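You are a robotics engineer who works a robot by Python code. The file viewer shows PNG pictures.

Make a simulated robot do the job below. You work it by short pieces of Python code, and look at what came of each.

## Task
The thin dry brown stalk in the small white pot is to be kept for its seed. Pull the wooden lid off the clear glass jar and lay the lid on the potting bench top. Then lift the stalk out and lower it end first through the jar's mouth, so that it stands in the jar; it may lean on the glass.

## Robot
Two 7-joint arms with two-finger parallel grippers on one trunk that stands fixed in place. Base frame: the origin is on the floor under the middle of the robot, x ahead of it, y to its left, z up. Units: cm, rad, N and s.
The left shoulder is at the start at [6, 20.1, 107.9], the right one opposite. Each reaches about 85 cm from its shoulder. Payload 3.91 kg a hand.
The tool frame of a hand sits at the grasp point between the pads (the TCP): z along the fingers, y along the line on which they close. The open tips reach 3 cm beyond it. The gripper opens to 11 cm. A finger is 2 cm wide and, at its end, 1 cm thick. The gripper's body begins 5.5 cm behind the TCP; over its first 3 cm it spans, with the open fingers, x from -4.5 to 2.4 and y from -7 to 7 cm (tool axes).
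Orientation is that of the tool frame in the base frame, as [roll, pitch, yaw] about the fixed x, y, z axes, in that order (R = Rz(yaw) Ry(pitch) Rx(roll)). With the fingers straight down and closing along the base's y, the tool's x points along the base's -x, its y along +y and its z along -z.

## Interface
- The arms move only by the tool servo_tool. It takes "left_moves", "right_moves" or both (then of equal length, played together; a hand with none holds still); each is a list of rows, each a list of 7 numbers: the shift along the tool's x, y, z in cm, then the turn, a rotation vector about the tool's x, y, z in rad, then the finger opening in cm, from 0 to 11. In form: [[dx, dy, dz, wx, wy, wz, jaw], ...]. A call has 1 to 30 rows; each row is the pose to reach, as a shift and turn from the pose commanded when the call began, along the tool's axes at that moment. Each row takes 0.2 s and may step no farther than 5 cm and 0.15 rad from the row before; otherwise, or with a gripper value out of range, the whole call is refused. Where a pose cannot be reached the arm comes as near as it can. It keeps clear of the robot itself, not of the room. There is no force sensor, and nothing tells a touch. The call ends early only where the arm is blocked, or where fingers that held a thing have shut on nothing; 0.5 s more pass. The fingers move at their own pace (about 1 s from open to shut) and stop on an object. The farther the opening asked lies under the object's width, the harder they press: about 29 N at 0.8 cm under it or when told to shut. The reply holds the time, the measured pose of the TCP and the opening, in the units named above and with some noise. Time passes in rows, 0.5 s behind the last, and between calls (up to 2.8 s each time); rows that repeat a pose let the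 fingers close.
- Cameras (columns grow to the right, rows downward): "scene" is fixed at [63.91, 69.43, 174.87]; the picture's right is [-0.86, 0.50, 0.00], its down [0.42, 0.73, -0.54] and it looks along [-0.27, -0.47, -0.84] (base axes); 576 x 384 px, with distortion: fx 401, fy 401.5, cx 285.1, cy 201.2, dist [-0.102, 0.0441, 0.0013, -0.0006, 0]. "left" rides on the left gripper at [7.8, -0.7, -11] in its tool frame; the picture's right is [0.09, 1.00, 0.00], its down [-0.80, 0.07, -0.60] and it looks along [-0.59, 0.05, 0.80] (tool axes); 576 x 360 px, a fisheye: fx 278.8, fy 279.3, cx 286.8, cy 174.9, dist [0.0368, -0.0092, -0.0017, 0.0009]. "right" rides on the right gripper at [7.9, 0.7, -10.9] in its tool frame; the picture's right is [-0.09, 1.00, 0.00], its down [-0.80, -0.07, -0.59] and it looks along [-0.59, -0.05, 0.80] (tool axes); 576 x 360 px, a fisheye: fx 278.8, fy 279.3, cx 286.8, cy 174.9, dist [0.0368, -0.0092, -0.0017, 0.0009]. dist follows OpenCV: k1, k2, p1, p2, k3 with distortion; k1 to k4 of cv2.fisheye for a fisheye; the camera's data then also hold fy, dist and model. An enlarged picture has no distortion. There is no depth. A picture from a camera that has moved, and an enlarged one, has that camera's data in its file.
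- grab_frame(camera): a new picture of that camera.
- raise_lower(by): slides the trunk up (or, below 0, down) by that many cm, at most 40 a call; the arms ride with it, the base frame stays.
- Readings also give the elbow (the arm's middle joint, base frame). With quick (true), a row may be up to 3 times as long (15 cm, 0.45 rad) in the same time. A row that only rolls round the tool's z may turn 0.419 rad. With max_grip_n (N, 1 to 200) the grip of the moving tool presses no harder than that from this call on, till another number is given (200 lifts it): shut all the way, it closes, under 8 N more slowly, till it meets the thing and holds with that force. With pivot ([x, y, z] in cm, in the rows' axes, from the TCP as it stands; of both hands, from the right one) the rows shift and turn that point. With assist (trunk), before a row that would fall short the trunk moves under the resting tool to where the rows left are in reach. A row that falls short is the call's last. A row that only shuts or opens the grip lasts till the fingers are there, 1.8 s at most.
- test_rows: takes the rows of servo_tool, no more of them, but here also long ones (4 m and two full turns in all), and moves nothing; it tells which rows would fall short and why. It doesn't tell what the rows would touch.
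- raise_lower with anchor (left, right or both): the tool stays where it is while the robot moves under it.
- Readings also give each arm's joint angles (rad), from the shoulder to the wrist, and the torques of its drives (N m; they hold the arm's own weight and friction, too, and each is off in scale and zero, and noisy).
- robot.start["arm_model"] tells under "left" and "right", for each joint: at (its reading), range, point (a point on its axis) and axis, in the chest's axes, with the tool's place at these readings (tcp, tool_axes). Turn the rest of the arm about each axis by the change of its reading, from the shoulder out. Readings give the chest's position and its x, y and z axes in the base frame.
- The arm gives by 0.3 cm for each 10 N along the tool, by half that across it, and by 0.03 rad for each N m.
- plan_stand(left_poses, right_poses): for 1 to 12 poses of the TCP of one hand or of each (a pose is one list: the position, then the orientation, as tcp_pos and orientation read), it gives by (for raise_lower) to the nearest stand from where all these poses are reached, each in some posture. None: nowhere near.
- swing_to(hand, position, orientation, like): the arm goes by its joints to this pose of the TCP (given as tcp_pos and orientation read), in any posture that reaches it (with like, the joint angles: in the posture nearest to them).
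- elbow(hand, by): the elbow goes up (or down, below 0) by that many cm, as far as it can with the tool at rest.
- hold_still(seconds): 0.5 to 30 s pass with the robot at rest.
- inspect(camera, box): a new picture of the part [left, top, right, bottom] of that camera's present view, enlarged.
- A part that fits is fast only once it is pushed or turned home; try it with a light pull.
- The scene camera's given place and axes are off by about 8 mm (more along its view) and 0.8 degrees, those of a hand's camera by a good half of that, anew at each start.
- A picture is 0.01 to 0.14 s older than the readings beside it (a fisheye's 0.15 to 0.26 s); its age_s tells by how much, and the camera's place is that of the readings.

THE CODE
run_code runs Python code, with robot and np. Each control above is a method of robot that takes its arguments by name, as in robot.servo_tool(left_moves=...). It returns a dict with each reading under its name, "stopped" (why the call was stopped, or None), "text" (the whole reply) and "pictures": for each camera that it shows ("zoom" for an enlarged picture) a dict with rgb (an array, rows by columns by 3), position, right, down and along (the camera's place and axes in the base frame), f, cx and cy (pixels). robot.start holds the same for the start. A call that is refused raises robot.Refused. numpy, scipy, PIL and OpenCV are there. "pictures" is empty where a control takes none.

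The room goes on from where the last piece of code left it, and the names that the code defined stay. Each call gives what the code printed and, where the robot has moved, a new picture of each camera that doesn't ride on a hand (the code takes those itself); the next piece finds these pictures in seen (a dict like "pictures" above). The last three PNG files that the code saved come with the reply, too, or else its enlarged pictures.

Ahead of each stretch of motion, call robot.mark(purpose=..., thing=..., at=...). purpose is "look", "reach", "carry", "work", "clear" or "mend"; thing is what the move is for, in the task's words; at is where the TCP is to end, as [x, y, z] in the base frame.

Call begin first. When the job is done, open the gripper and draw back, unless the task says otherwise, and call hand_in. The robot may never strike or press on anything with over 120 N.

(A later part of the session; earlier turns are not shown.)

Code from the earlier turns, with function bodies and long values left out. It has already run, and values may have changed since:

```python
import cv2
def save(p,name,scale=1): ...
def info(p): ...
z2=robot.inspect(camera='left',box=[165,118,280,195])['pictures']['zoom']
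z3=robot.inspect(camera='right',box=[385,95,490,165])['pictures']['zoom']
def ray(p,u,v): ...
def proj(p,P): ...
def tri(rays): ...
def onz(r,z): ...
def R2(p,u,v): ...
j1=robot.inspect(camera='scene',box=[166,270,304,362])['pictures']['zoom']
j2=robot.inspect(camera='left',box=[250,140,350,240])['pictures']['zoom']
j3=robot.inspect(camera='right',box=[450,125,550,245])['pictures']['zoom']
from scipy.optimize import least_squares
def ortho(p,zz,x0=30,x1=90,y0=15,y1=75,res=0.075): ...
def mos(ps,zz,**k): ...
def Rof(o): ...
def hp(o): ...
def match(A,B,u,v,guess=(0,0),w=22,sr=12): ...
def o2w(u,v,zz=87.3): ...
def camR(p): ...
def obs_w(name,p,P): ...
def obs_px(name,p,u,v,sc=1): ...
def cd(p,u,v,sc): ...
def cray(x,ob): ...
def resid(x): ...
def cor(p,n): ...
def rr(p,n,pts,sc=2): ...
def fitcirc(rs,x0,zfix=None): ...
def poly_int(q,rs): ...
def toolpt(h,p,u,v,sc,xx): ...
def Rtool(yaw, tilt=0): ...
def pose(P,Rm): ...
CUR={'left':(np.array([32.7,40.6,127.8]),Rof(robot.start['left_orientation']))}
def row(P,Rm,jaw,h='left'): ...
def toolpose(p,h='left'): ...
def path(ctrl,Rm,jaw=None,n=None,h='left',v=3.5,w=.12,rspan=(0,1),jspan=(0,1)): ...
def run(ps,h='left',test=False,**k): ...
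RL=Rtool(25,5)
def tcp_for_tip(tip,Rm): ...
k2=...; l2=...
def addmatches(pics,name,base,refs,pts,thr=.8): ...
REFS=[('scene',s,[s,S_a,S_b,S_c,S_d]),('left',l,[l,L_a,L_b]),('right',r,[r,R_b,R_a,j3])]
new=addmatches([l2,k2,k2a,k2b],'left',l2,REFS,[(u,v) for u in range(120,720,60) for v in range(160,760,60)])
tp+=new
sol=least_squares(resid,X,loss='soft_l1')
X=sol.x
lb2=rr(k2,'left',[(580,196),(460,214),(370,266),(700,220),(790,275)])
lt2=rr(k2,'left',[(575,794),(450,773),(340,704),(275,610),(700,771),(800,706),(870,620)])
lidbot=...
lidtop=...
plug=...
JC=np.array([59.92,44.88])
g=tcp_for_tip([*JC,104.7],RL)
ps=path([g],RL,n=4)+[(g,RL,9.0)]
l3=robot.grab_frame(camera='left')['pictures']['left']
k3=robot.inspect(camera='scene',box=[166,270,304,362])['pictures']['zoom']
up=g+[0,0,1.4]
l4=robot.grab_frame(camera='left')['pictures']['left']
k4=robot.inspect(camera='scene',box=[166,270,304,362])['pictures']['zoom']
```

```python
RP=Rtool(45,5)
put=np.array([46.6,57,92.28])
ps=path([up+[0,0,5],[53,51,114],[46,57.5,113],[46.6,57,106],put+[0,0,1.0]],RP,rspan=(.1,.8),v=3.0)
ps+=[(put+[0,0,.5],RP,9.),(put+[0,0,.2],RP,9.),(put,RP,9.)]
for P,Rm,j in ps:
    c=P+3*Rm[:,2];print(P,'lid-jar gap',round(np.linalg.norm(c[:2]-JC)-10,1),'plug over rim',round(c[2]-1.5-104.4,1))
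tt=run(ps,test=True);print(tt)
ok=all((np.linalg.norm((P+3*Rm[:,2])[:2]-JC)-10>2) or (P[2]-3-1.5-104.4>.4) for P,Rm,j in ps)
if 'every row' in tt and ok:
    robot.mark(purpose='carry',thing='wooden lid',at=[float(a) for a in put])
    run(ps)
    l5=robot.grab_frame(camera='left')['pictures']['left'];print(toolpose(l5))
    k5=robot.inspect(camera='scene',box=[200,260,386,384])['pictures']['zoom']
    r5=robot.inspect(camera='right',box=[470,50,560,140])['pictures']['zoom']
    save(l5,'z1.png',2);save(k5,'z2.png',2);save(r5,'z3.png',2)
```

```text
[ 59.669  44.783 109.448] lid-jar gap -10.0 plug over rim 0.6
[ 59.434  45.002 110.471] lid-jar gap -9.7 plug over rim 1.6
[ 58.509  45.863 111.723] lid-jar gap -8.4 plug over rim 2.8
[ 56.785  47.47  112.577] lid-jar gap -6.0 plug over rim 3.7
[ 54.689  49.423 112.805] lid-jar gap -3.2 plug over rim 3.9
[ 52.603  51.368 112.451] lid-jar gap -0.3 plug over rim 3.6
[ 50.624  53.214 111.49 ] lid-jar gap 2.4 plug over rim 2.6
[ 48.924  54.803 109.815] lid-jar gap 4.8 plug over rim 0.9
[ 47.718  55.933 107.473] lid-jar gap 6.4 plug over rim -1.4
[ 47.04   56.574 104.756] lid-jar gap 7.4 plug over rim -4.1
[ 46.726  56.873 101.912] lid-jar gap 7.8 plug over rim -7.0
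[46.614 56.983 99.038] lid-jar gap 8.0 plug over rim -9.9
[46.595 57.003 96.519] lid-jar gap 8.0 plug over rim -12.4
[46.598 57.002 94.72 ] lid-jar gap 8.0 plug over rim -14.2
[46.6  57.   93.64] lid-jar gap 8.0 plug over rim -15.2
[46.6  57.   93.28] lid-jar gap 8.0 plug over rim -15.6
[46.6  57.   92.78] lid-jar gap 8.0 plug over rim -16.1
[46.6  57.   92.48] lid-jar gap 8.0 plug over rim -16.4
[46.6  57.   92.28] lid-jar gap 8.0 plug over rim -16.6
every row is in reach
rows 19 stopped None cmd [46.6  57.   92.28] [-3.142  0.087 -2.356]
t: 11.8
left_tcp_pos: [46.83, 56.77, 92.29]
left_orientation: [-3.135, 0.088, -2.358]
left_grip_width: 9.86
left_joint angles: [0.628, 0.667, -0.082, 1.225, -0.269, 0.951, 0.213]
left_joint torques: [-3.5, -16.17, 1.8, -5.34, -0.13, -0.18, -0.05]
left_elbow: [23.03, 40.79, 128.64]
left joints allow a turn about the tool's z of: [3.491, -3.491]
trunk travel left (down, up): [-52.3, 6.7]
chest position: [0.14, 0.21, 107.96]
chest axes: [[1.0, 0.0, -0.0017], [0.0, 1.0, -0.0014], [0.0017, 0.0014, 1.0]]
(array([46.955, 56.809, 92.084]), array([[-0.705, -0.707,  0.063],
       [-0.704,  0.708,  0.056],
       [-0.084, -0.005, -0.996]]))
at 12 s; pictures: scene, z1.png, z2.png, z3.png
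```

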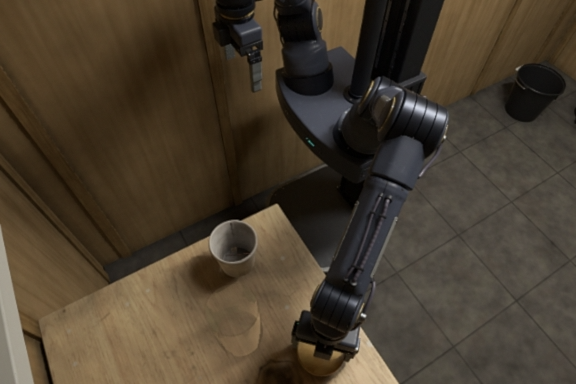

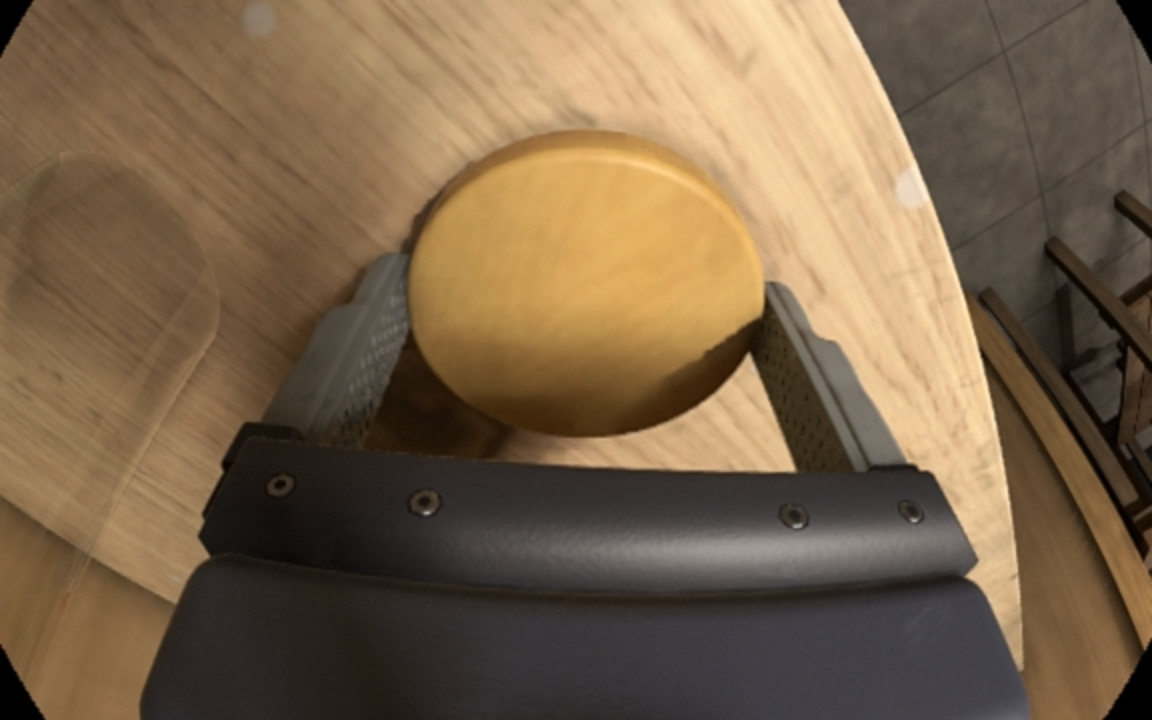

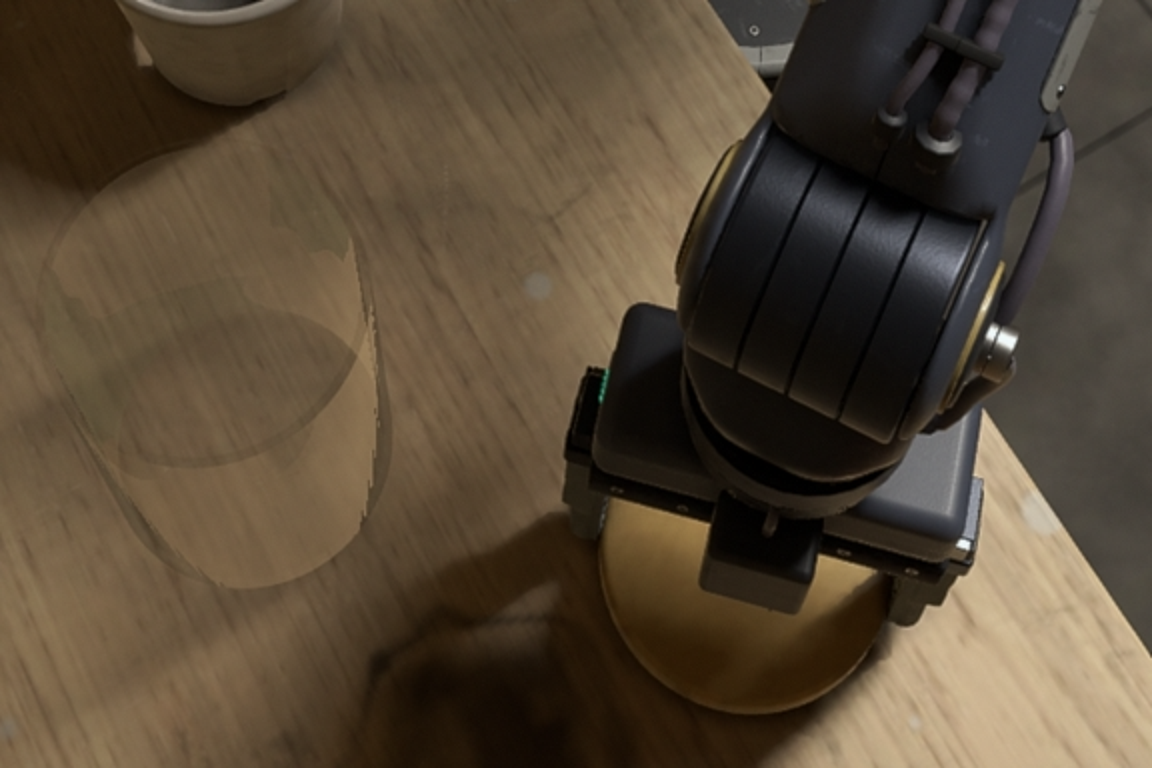

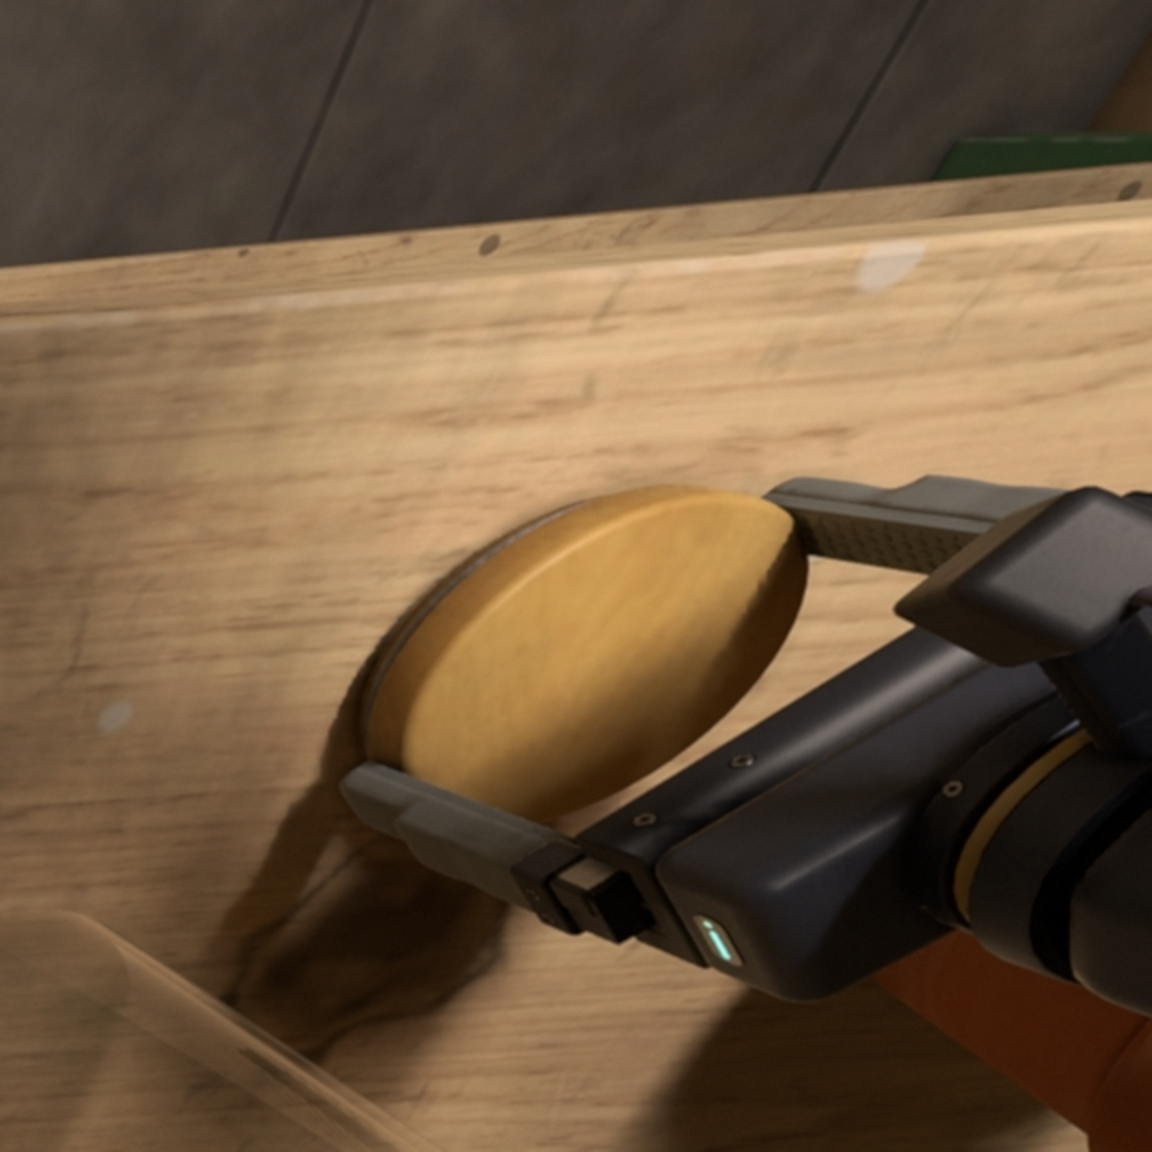

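```python
k5a=robot.inspect(camera='left',box=[80,0,260,110])['pictures']['zoom']
k5b=robot.inspect(camera='left',box=[260,0,480,150])['pictures']['zoom']
new=addmatches([l5,k5a,k5b],'left',l5,REFS,[(u,v) for u in range(340,760,60) for v in range(130,420,50)],.88)
tp+=new
sol=least_squares(resid,X,loss='soft_l1');X=sol.x;print(X[:6],X[6:12],X[12:18],X[18:],sol.cost,sep='\n')
plug=rr(j2,'left',[(580,686),(480,697),(400,730),(680,700),(760,738)])+rr(j3,'right',[(620,470),(520,492),(420,545),(350,610)])
print('plug',fitcirc(plug,[60,45,103,4.5]))
lidbot=rr(j1,'scene',[(540,549),(440,527),(660,513),(740,440)])+rr(j2,'left',[(580,708),(450,727),(340,778),(700,724),(810,782),(275,850),(865,845)])+rr(j3,'right',[(680,479),(560,503),(450,555),(370,625)])+rr(k2,'left',[(580,196),(460,214),(370,266),(700,220),(790,275)])
print('lidbot',fitcirc(lidbot,[60,45,105,5]))
def enh(p,name,sc=2):
    a=np.asarray(p['rgb']).astype(np.uint8);lab=cv2.cvtColor(a,cv2.COLOR_RGB2LAB);lab[...,0]=cv2.createCLAHE(3.0,(4,4)).apply(lab[...,0])
    save({'rgb':cv2.cvtColor(lab,cv2.COLOR_LAB2RGB)},name,sc)
j5=robot.inspect(camera='scene',box=[166,270,304,362])['pictures']['zoom']
j6=robot.inspect(camera='right',box=[450,125,550,245])['pictures']['zoom']
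print(j6['position'],j6['along'])
enh(j5,'z1.png');enh(j6,'z2.png')
```

```text
(340, 330) [('left', array([-0.23, -0.02]), 0.91)]
(400, 280) [('scene', array([-0.22, -0.02]), 0.91), ('left', array([-0.22, -0.01]), 0.93), ('right', array([-0.22, -0.01]), 0.93)]
(400, 330) [('left', array([-0.27, -0.02]), 0.93), ('right', array([-0.26, -0.  ]), 0.94)]
(400, 380) [('left', array([-0.21,  0.  ]), 0.93)]
(460, 230) [('scene', array([-0.21, -0.04]), 0.93), ('left', array([-0.2 , -0.04]), 0.94), ('right', array([-0.2 , -0.04]), 0.9)]
(520, 130) [('scene', array([-0.14, -0.09]), 0.89), ('left', array([-0.12, -0.08]), 0.89), ('right', array([-0.12, -0.08]), 0.89)]
(580, 130) [('scene', array([-0.09, -0.11]), 0.94), ('left', array([-0.07, -0.1 ]), 0.98), ('right', array([-0.08, -0.09]), 0.98)]
(640, 130) [('scene', array([-0.03, -0.12]), 0.89), ('left', array([ 0.03, -0.11]), 0.95), ('right', array([ 0.03, -0.11]), 0.96)]
[ 0.424 -0.162  0.351  0.005  0.003 -0.002]
[-0.302 -0.433 -0.076  0.005 -0.002  0.006]
[ 0.266  0.672  0.681 -0.    -0.    -0.009]
[87.88   0.964  5.571  3.012  2.34   4.555  2.502 -6.403]
29.01812831298986
plug (array([ 59.907,  44.883, 103.351,   4.438]), np.float64(0.02625352155291072))
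lidbot (array([ 59.918,  44.858, 104.452,   5.003]), np.float64(0.04581008968952727))
[ 29.37   7.72 134.44] [ 0.59  -0.054 -0.806]
at 12 s; pictures: z1.png, z2.png
```

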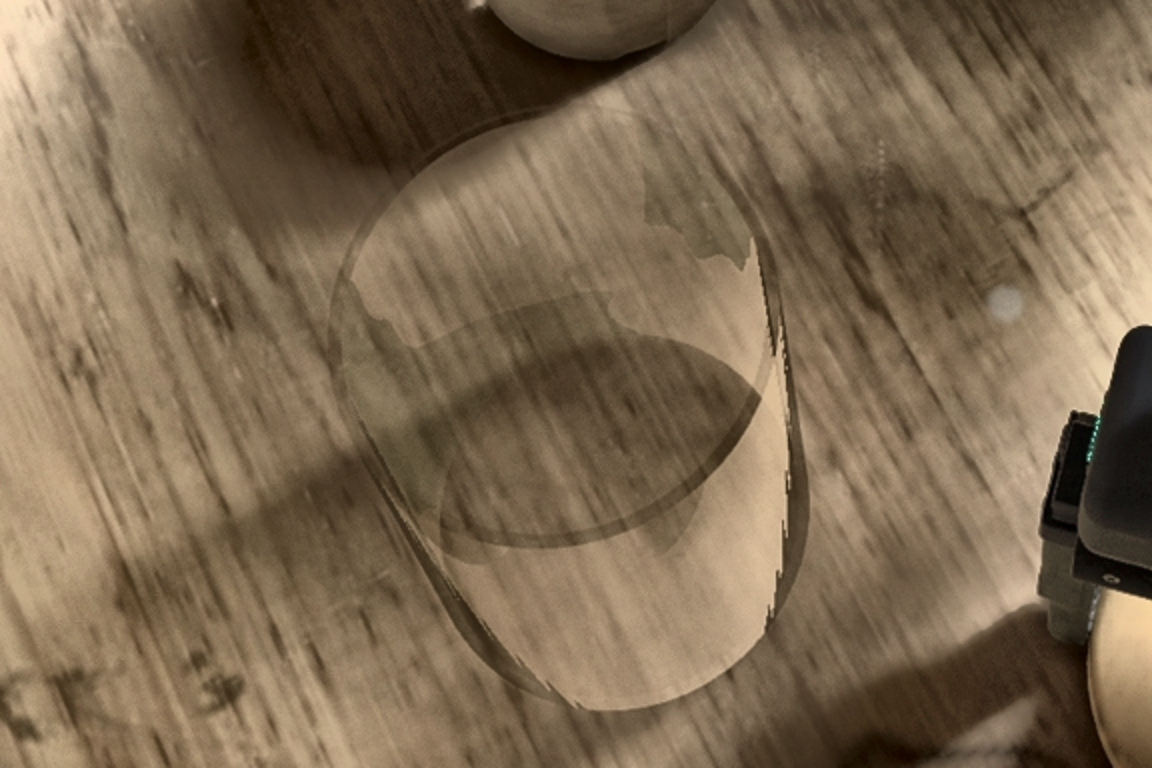

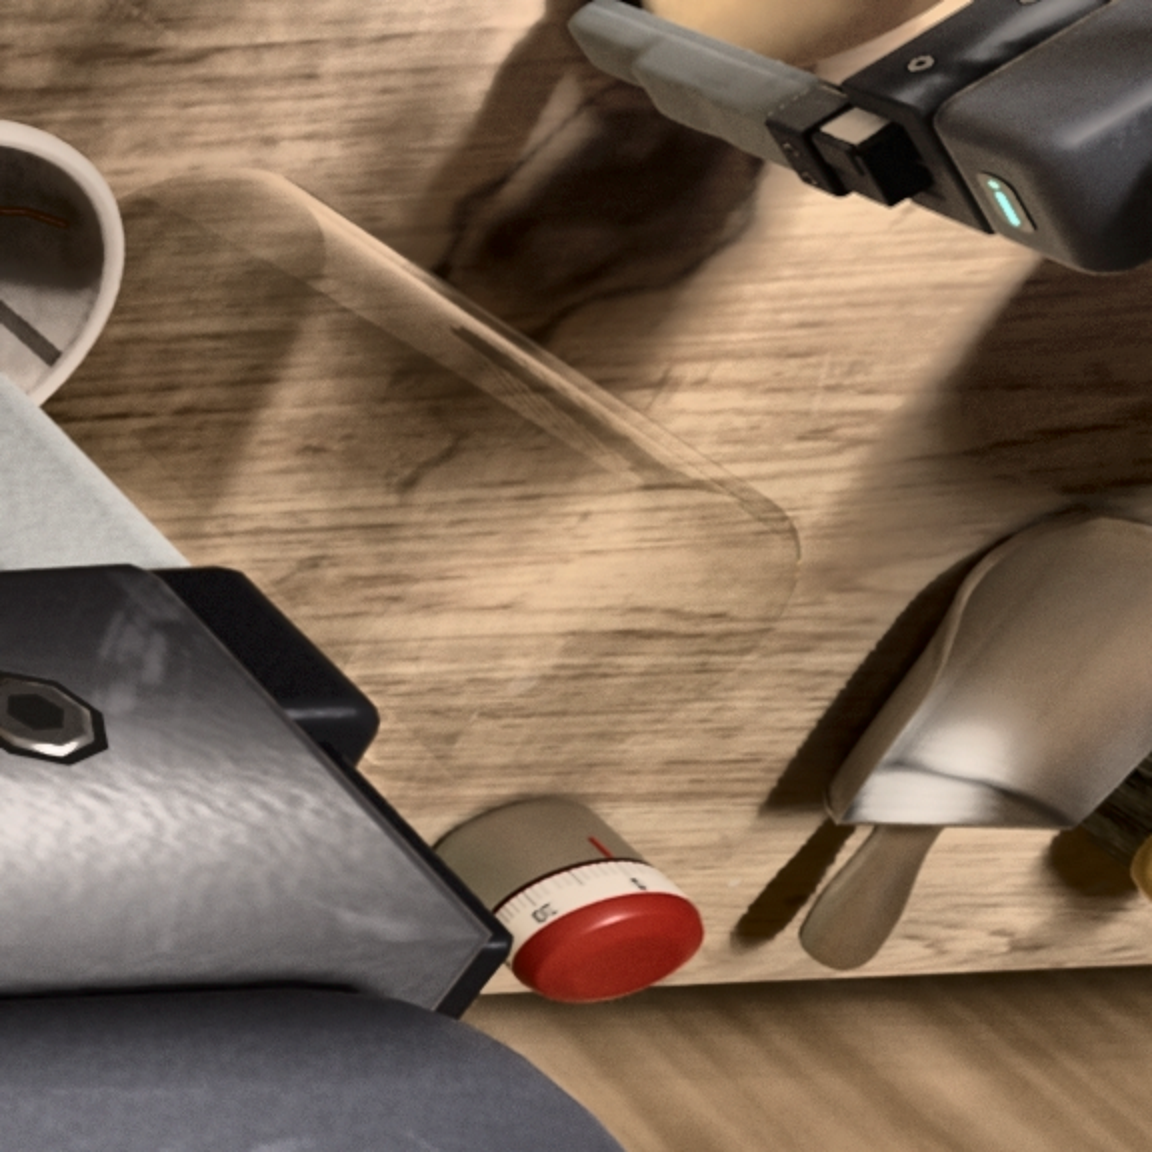

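```python
print('jar rim outer',fitcirc(rr(j5,'scene',[(328,350),(370,220),(470,128),(540,108),(540,549),(450,531),(660,513),(740,440),(765,240)]),[60,45,104.45,5],104.45))
print('jar rim inner',fitcirc(rr(j5,'scene',[(341,350),(380,228),(476,139),(540,535),(452,518),(655,500),(730,432),(752,245)]),[60,45,104.45,5],104.45))
z1=robot.inspect(camera='scene',box=[186,212,282,276])['pictures']['zoom']
z3n=robot.inspect(camera='right',box=[385,95,490,165])['pictures']['zoom']
potin=rr(z1,'scene',[(560,595),(440,572),(350,505),(680,565),(780,490),(835,400)])+rr(z2,'left',[(540,463),(430,480),(660,490),(760,562),(810,640)])+rr(z3,'right',[(590,535),(480,557),(400,595),(680,555)])
pc=fitcirc(potin,[53,29,98,5]);print('pot rim inner',pc)
potrim=rr(z1,'scene',[(580,97),(430,138),(320,240),(275,380),(310,505),(720,128),(820,220),(862,345),(835,465)])+rr(z2,'left',[(610,903),(450,868),(340,782),(760,852),(835,765),(850,690)])+rr(z3,'right',[(780,690),(750,790),(690,870),(750,590)])
pc2=fitcirc(potrim,[53,29,98,5]);print(pc2);PC=(pc[0][:2]+pc2[0][:2])/2
sS=rr(z1,'scene',[(477,521),(580,513),(680,500),(765,493)]);sL=rr(z2,'left',[(535,476),(600,507),(665,533),(750,557),(780,585)]);sR=rr(z3,'right',[(430,632),(520,630),(590,627),(660,631),(708,648)])
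ST=[tri([sS[0],sL[0]])[0],poly_int(sS[1],sL)[0]]+[(poly_int(q,sS)[0]+poly_int(q,sL)[0])/2 for q in sR]
ST=np.array(ST)
for P in ST: print(P,'radial',np.linalg.norm(P[:2]-PC).round(2),'az',np.degrees(np.arctan2(*(P[:2]-PC)[::-1])).round(0),'s',np.linalg.norm(P-ST[0]).round(2))
for a,b in zip(ST[:-1],ST[1:]):
    d=b-a;print('az',np.degrees(np.arctan2(d[1],d[0])).round(0),'lean',np.degrees(np.arctan2(np.hypot(*d[:2]),d[2])).round(0))
enh(z1,'z1.png');enh(z3n,'z2.png')
```

```text
jar rim outer (array([ 59.923,  44.951, 104.442,   4.929]), np.float64(0.07407432601249653))
jar rim inner (array([ 59.944,  44.969, 104.45 ,   4.63 ]), np.float64(0.07278701775415541))
pot rim inner (array([52.818, 29.986, 99.147,  4.825]), np.float64(0.11507627061149073))
(array([52.884, 29.924, 98.806,  5.199]), np.float64(0.17941519865947608))
[54.65 27.01 88.37] radial 3.45 az -59.0 s 0.0
[53.26 29.7  92.11] radial 0.48 az -32.0 s 4.81
[52.565 31.025 93.865] radial 1.11 az 105.0 s 7.12
[51.92  32.02  95.215] radial 2.27 az 114.0 s 8.91
[51.395 32.72  96.23 ] radial 3.12 az 118.0 s 10.25
[50.995 33.365 97.29 ] radial 3.88 az 119.0 s 11.55
[51.02  33.86  98.015] radial 4.31 az 115.0 s 12.37
az 117.0 lean 39.0
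az 118.0 lean 40.0
az 123.0 lean 41.0
az 127.0 lean 41.0
az 122.0 lean 36.0
az 87.0 lean 34.0
at 12 s; pictures: z1.png, z2.png
```

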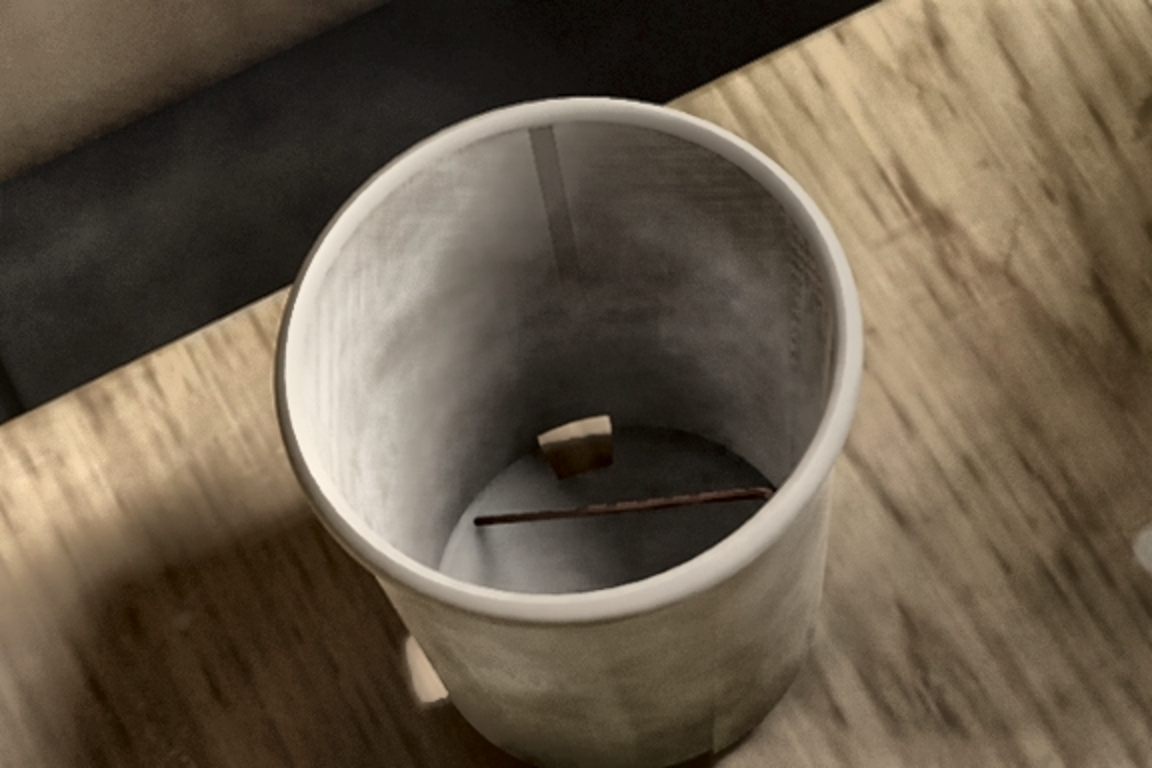

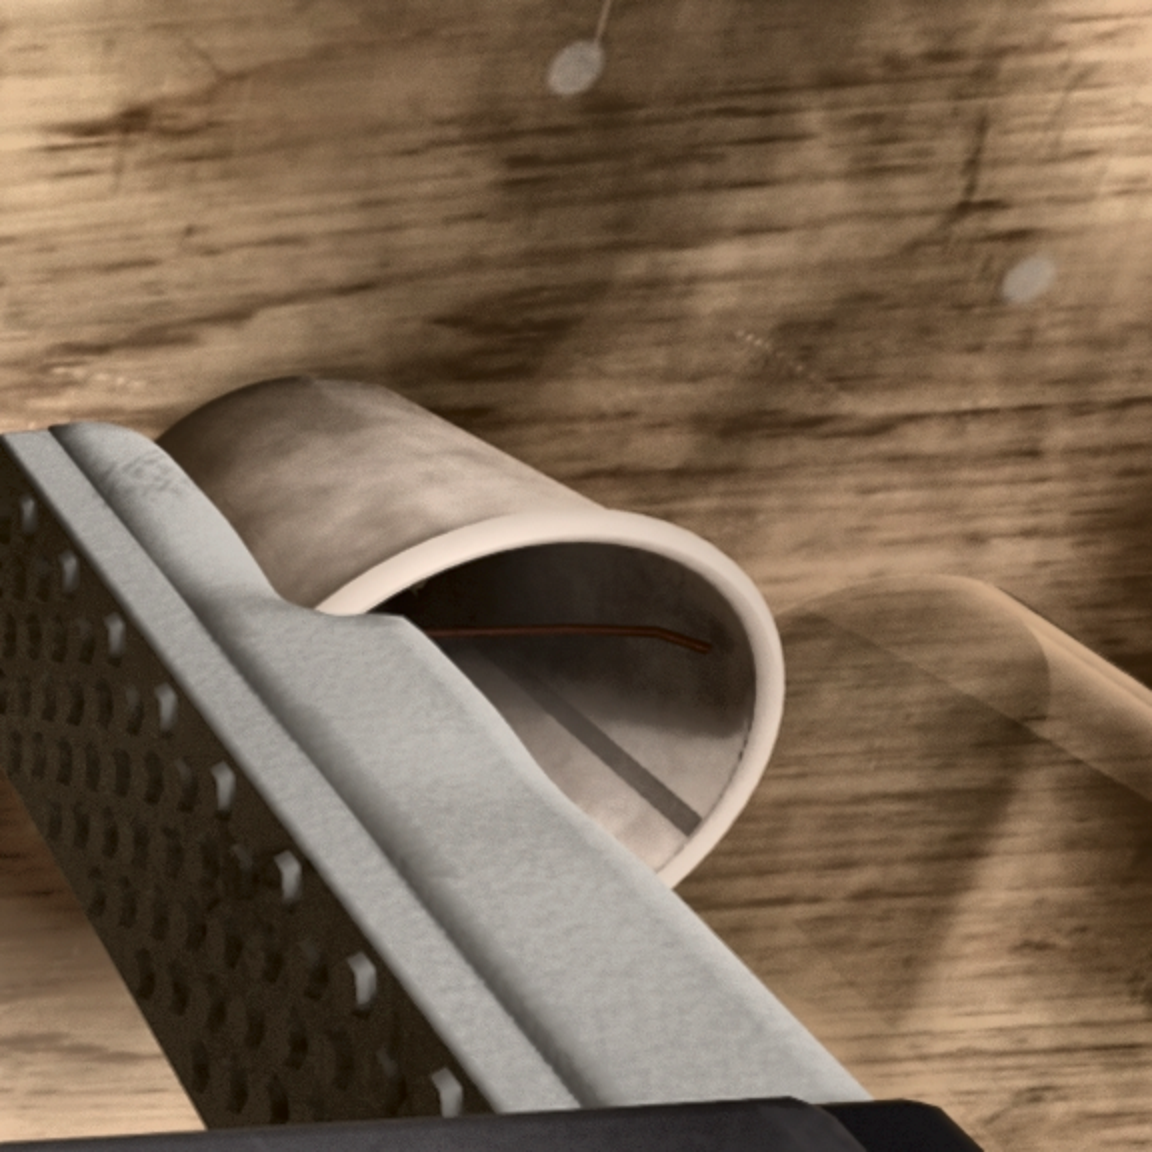

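```python
AZ=122.
U=np.array([np.cos(np.radians(AZ)),np.sin(np.radians(AZ)),0])
RS=Rtool(AZ,-5)
tipS=np.array([51.86,32.08,95.4])
gS=tcp_for_tip(tipS,RS);preS=gS+[0,0,5.6]
CUR['left']=(CUR['left'][0]+[.2,-.13,-.05],CUR['left'][1])
P0=CUR['left'][0]
ps0=[(P0,RP,11.)]
robot.mark(purpose='clear',thing='wooden lid',at=[float(a) for a in P0+[0,0,3.5]])
run(ps0+[(P0+[0,0,dz],RP,11.) for dz in (.6,1.8,3.5)])
ps=path([P0+[-1,0,20],[46,47,114],[50.5,33.5,113],preS],RS,jaw=1.5,rspan=(.1,.95),jspan=(.1,.7),v=3.5,w=.135)
for P,Rm,j in ps: print(P,round(j,1),'to jar wall',round(np.linalg.norm(P[:2]-JC)-5,1))
tt=run(ps,test=True);print(tt)
if 'every row' in tt:
    robot.mark(purpose='reach',thing='thin dry brown stalk',at=[float(a) for a in gS])
    run(ps)
    l6=robot.grab_frame(camera='left')['pictures']['left'];print(toolpose(l6))
    k6=robot.inspect(camera='left',box=[200,10,390,200])['pictures']['zoom']
    r6=robot.inspect(camera='right',box=[405,100,500,170])['pictures']['zoom']
    save(l6,'z1.png',2);enh(k6,'z2.png',2);enh(r6,'z3.png',2)
```

```text
rows 4 stopped None cmd [46.8  56.87 95.73] [-3.142  0.087 -2.356]
t: 13.5
left_tcp_pos: [46.95, 56.92, 95.61]
left_orientation: [-3.135, 0.086, -2.355]
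left_grip_width: 11.03
left_joint angles: [0.613, 0.618, -0.08, 1.199, -0.264, 1.028, 0.204]
left_joint torques: [-4.06, -16.01, 1.76, -5.87, -0.09, -0.01, -0.05]
left_elbow: [21.66, 40.26, 130.04]
left joints allow a turn about the tool's z of: [3.491, -3.316]
trunk travel left (down, up): [-52.3, 6.7]
chest position: [0.14, 0.21, 107.96]
chest axes: [[1.0, 0.0, -0.0017], [0.0, 1.0, -0.0014], [0.0017, 0.0014, 1.0]]
[46.775 56.868 96.137] 11.0 to jar wall 12.8
[46.703 56.832 97.358] 11.0 to jar wall 12.8
[46.588 56.662 99.386] 11.0 to jar wall 12.8
[ 46.454  56.136 102.186] 9.9 to jar wall 12.6
[ 46.372  54.994 105.234] 8.6 to jar wall 11.9
[ 46.429  53.143 107.907] 7.3 to jar wall 10.8
[ 46.681  50.61  109.928] 6.0 to jar wall 9.4
[ 47.135  47.636 111.164] 4.7 to jar wall 8.1
[ 47.757  44.479 111.663] 3.3 to jar wall 7.2
[ 48.51   41.313 111.512] 2.0 to jar wall 7.0
[ 49.358  38.267 110.735] 1.5 to jar wall 7.5
[ 50.257  35.508 109.264] 1.5 to jar wall 8.5
[ 51.01   33.581 107.315] 1.5 to jar wall 9.4
[ 51.457  32.674 105.551] 1.5 to jar wall 9.9
[ 51.664  32.365 104.387] 1.5 to jar wall 10.0
[ 51.721  32.302 103.989] 1.5 to jar wall 10.0
every row is in reach
rows 16 stopped None cmd [ 51.721  32.302 103.989] [ 3.142 -0.087 -1.012]
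t: 17.6
left_tcp_pos: [51.65, 32.56, 104.05]
left_orientation: [-3.14, -0.09, -1.014]
left_grip_width: 1.52
left_joint angles: [0.033, 0.478, -0.19, 1.412, -0.188, 1.159, 1.988]
left_joint torques: [-3.96, -12.51, 1.99, -5.5, 0.04, -0.11, -0.07]
left_elbow: [21.77, 31.07, 136.01]
left joints allow a turn about the tool's z of: [5.411, -1.396]
trunk travel left (down, up): [-52.3, 6.7]
chest position: [0.16, 0.16, 107.95]
chest axes: [[1.0, 0.0, -0.0018], [0.0, 1.0, -0.0009], [0.0018, 0.0009, 1.0]]
(array([ 51.656,  32.462, 104.046]), array([[ 0.527, -0.849,  0.047],
       [-0.845, -0.529, -0.078],
       [ 0.091,  0.001, -0.996]]))
at 18 s; pictures: scene, z1.png, z2.png, z3.png
```

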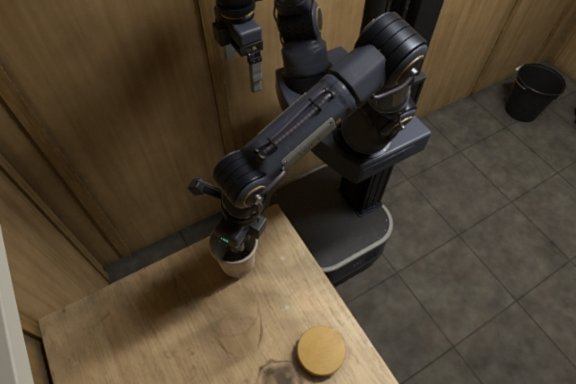

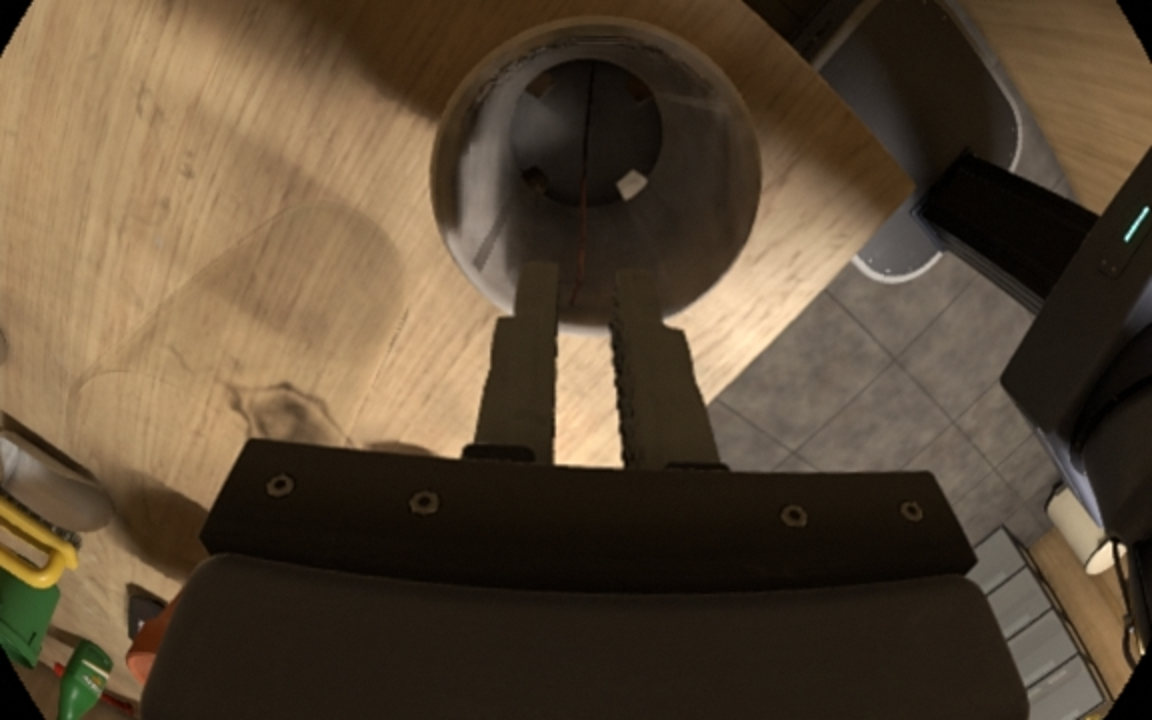

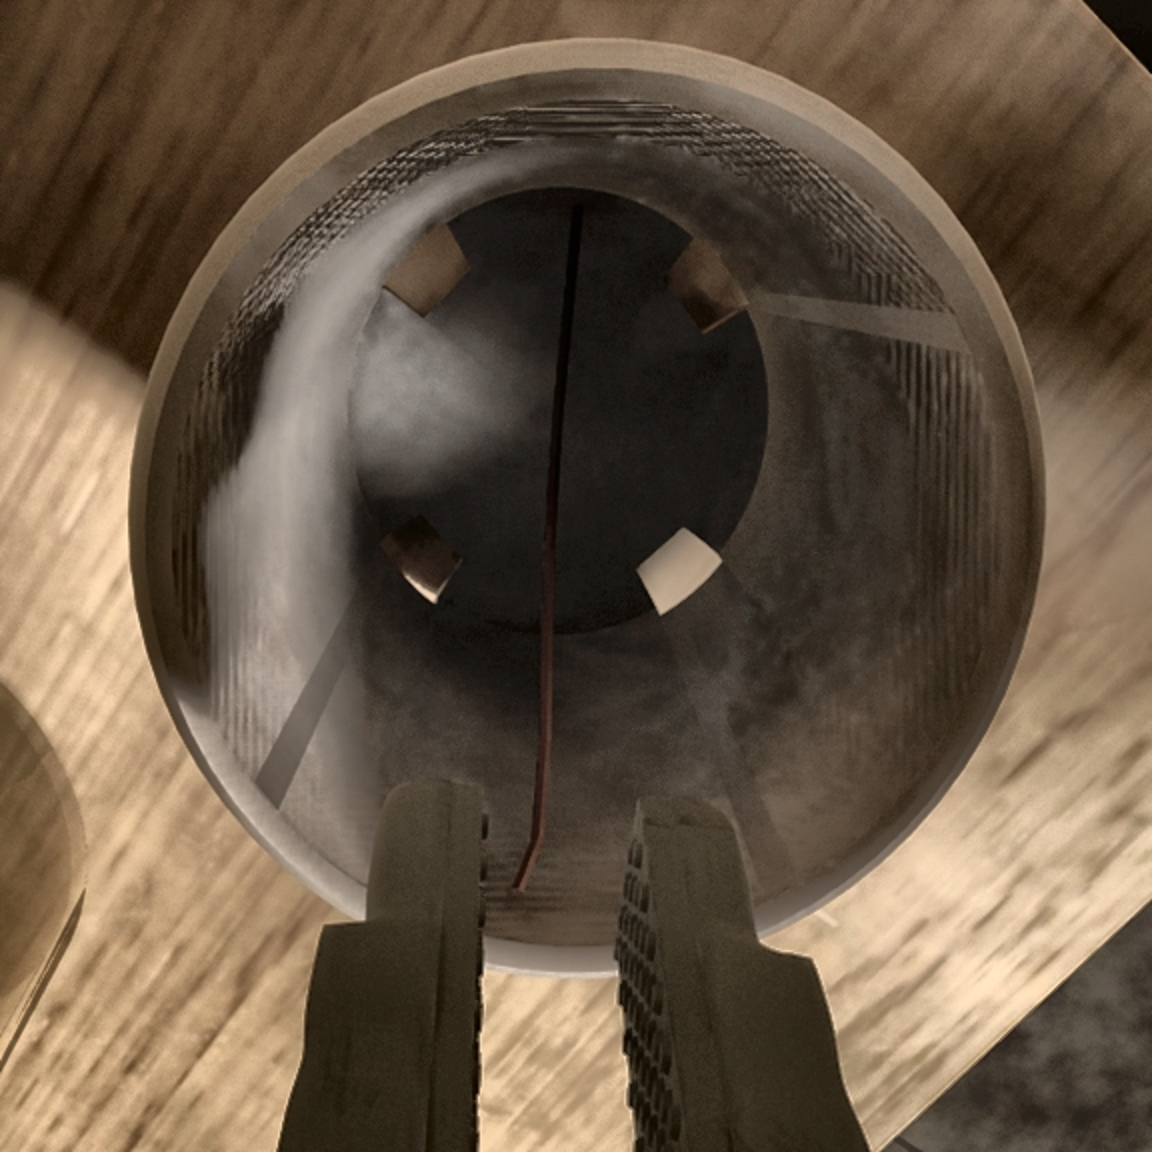

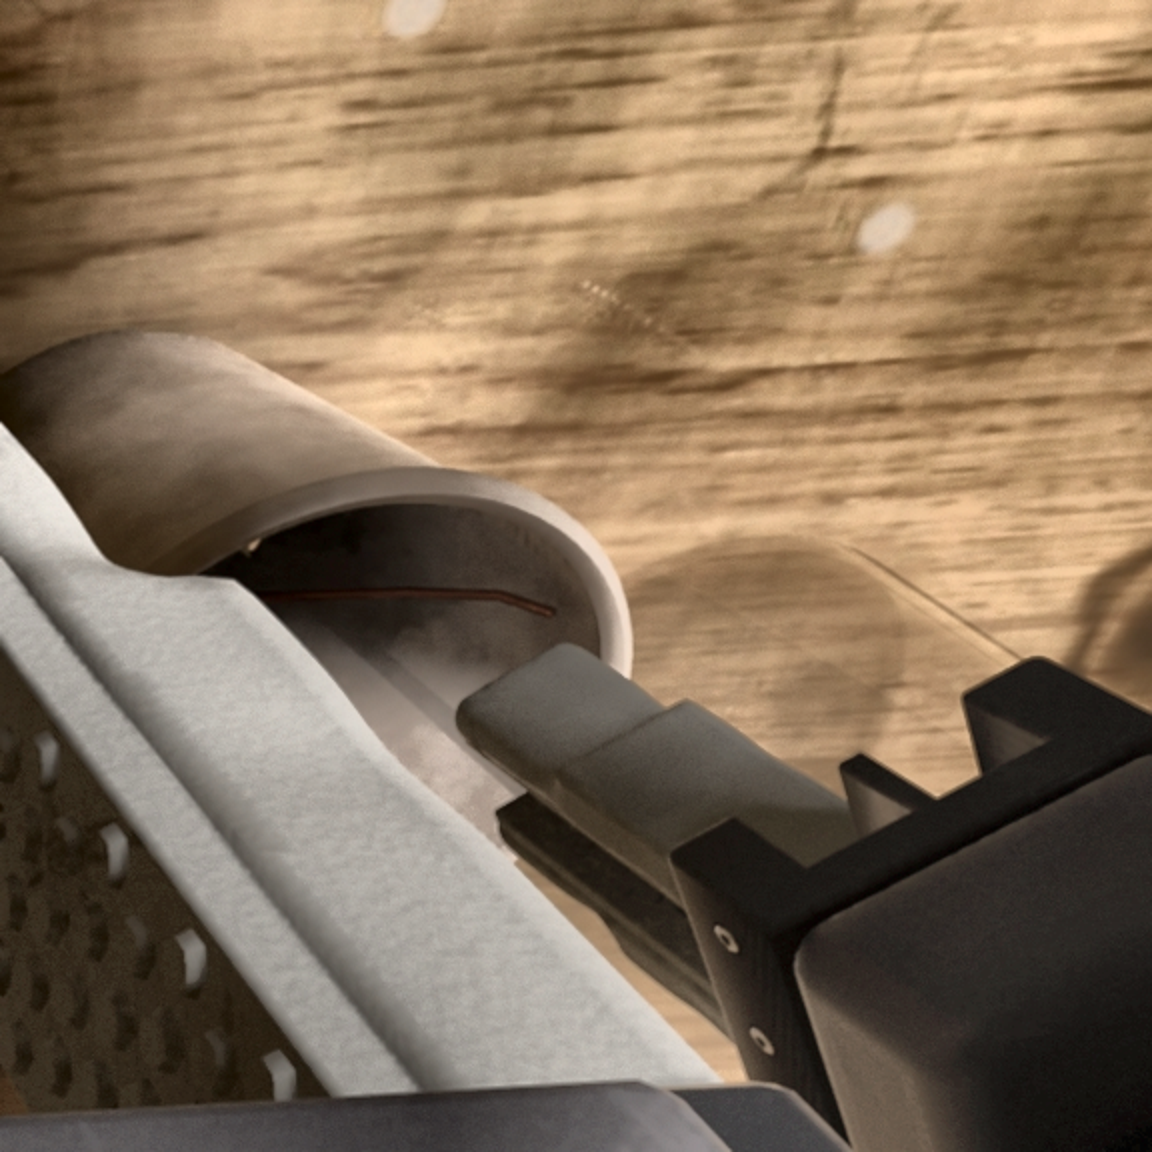

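```python
c6=cor(k6,'left');print(proj(c6,ST)*2+.5)
T6,Q6=toolpose(k6)
s6=rr(k6,'left',[(577,208),(562,400),(548,560),(546,680),(543,770),(537,840),(518,889)])
sR6=rr(r6,'right',[(270,597),(350,595),(420,592),(500,596),(553,612)])
print('foot',tri([sS[0],sL[0],s6[0]]));print('top',tri([s6[-1],sR6[-1]]));print('kink',tri([s6[-2],sR6[-2]]))
S2=np.array([tri([sS[0],sL[0],s6[0]])[0]]+[poly_int(q,s6)[0] for q in sR6])
for P in S2: print(P,'tool',Q6.T@(P-T6))
pr6=rr(k6,'left',[(600,38),(380,86),(210,250),(129,510),(175,720),(290,880),(560,978),(830,900),(990,710),(1047,490),(975,260),(810,95)])
print(fitcirc(pr6,[53,30,98.8,5],98.8),fitcirc(pr6+potrim,[53,30,98.8,5]))
pi6=rr(k6,'left',[(600,68),(400,110),(230,262),(150,510),(310,850),(560,947),(800,888),(1030,490),(800,120)])
print(fitcirc(pi6,[53,30,98.8,5],98.8))
print('floor',fitcirc(rr(k6,'left',[(560,187),(350,400),(560,635),(769,410)]),[53,30,88,3],88.2))
# finger corners seen by the right camera
cr=cor(r6,'right')
for x in (.96,-.96):
    for y in (.76,1.7,-.76,-1.7): print(x,y,proj(cr,T6+Q6@[x,y,3])*2+.5)
```

```text
[[584.031 210.881]
 [559.338 444.503]
 [546.176 571.846]
 [542.547 679.067]
 [544.001 762.44 ]
 [540.762 842.806]
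 [518.345 891.36 ]]
foot (array([54.7 , 27.01, 88.34]), [0.05, 0.04, 0.08])
top (array([51.02, 33.87, 97.95]), [0.01, 0.01])
kink (array([51.04, 33.38, 97.2 ]), [0.02, 0.02])
[54.7  27.01 88.34] tool [ 4.781  0.286 16.209]
[52.51 31.07 93.99] tool [ 0.711  0.002 10.163]
[51.94 31.9  95.16] tool [-0.184  0.048  8.907]
[51.47 32.62 96.08] tool [-0.957  0.067  7.912]
[51.05 33.36 97.19] tool [-1.702  0.033  6.729]
[51.02 33.87 97.95] tool [-2.08  -0.211  5.932]
(array([52.98 , 29.948, 98.8  ,  5.201]), np.float64(0.060350002916059964)) (array([52.926, 29.935, 98.772,  5.209]), np.float64(0.17515772274393981))
(array([53.016, 29.824, 98.8  ,  4.902]), np.float64(0.08158595465132645))
floor (array([52.92 , 29.937, 88.   ,  3.717]), np.float64(0.0015889196126828153))
0.96 0.76 [[470.373 744.627]]
0.96 1.7 [[454.348 705.473]]
0.96 -0.76 [[495.508 806.039]]
0.96 -1.7 [[510.591 842.891]]
-0.96 0.76 [[583.751 680.439]]
-0.96 1.7 [[568.851 639.94 ]]
-0.96 -0.76 [[607.111 743.933]]
-0.96 -1.7 [[621.123 782.017]]
at 18 s; pictures: none, as the robot has not moved
```

```python
CUR['left']=(T6.copy(),CUR['left'][1])
gS=T6+[0,0,-5.7]-.15*U+.05*RS[:,1]
robot.mark(purpose='reach',thing='thin dry brown stalk',at=[float(a) for a in gS])
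run(path([T6+[0,0,-1.5]-.25*U,gS],RS,n=6)+[(gS,RS,0.)],max_grip_n=10)
l7=robot.grab_frame(camera='left')['pictures']['left'];print(toolpose(l7))
k7=robot.inspect(camera='left',box=[200,10,390,200])['pictures']['zoom']
r7=robot.inspect(camera='right',box=[405,100,500,170])['pictures']['zoom']
enh(k7,'z2.png',2);enh(r7,'z3.png',2)
```

```text
rows 7 stopped None cmd [51.693 32.308 98.346] [ 3.142 -0.087 -1.012]
t: 20.0
left_tcp_pos: [52.03, 32.16, 98.24]
left_orientation: [3.138, -0.091, -1.015]
left_grip_width: 0.34
left_joint angles: [0.063, 0.559, -0.199, 1.478, -0.176, 1.011, 1.979]
left_joint torques: [-4.39, -12.37, 2.08, -5.44, 0.05, 0.04, -0.05]
left_elbow: [23.69, 31.03, 134.48]
left joints allow a turn about the tool's z of: [5.411, -1.571]
trunk travel left (down, up): [-52.3, 6.7]
chest position: [0.16, 0.16, 107.96]
chest axes: [[1.0, 0.0, -0.0019], [0.0, 1.0, -0.0009], [0.0019, 0.0009, 1.0]]
(array([51.971, 32.224, 98.144]), array([[ 0.527, -0.848,  0.046],
       [-0.845, -0.529, -0.081],
       [ 0.093,  0.003, -0.996]]))
at 20 s; pictures: scene, z2.png, z3.png
```

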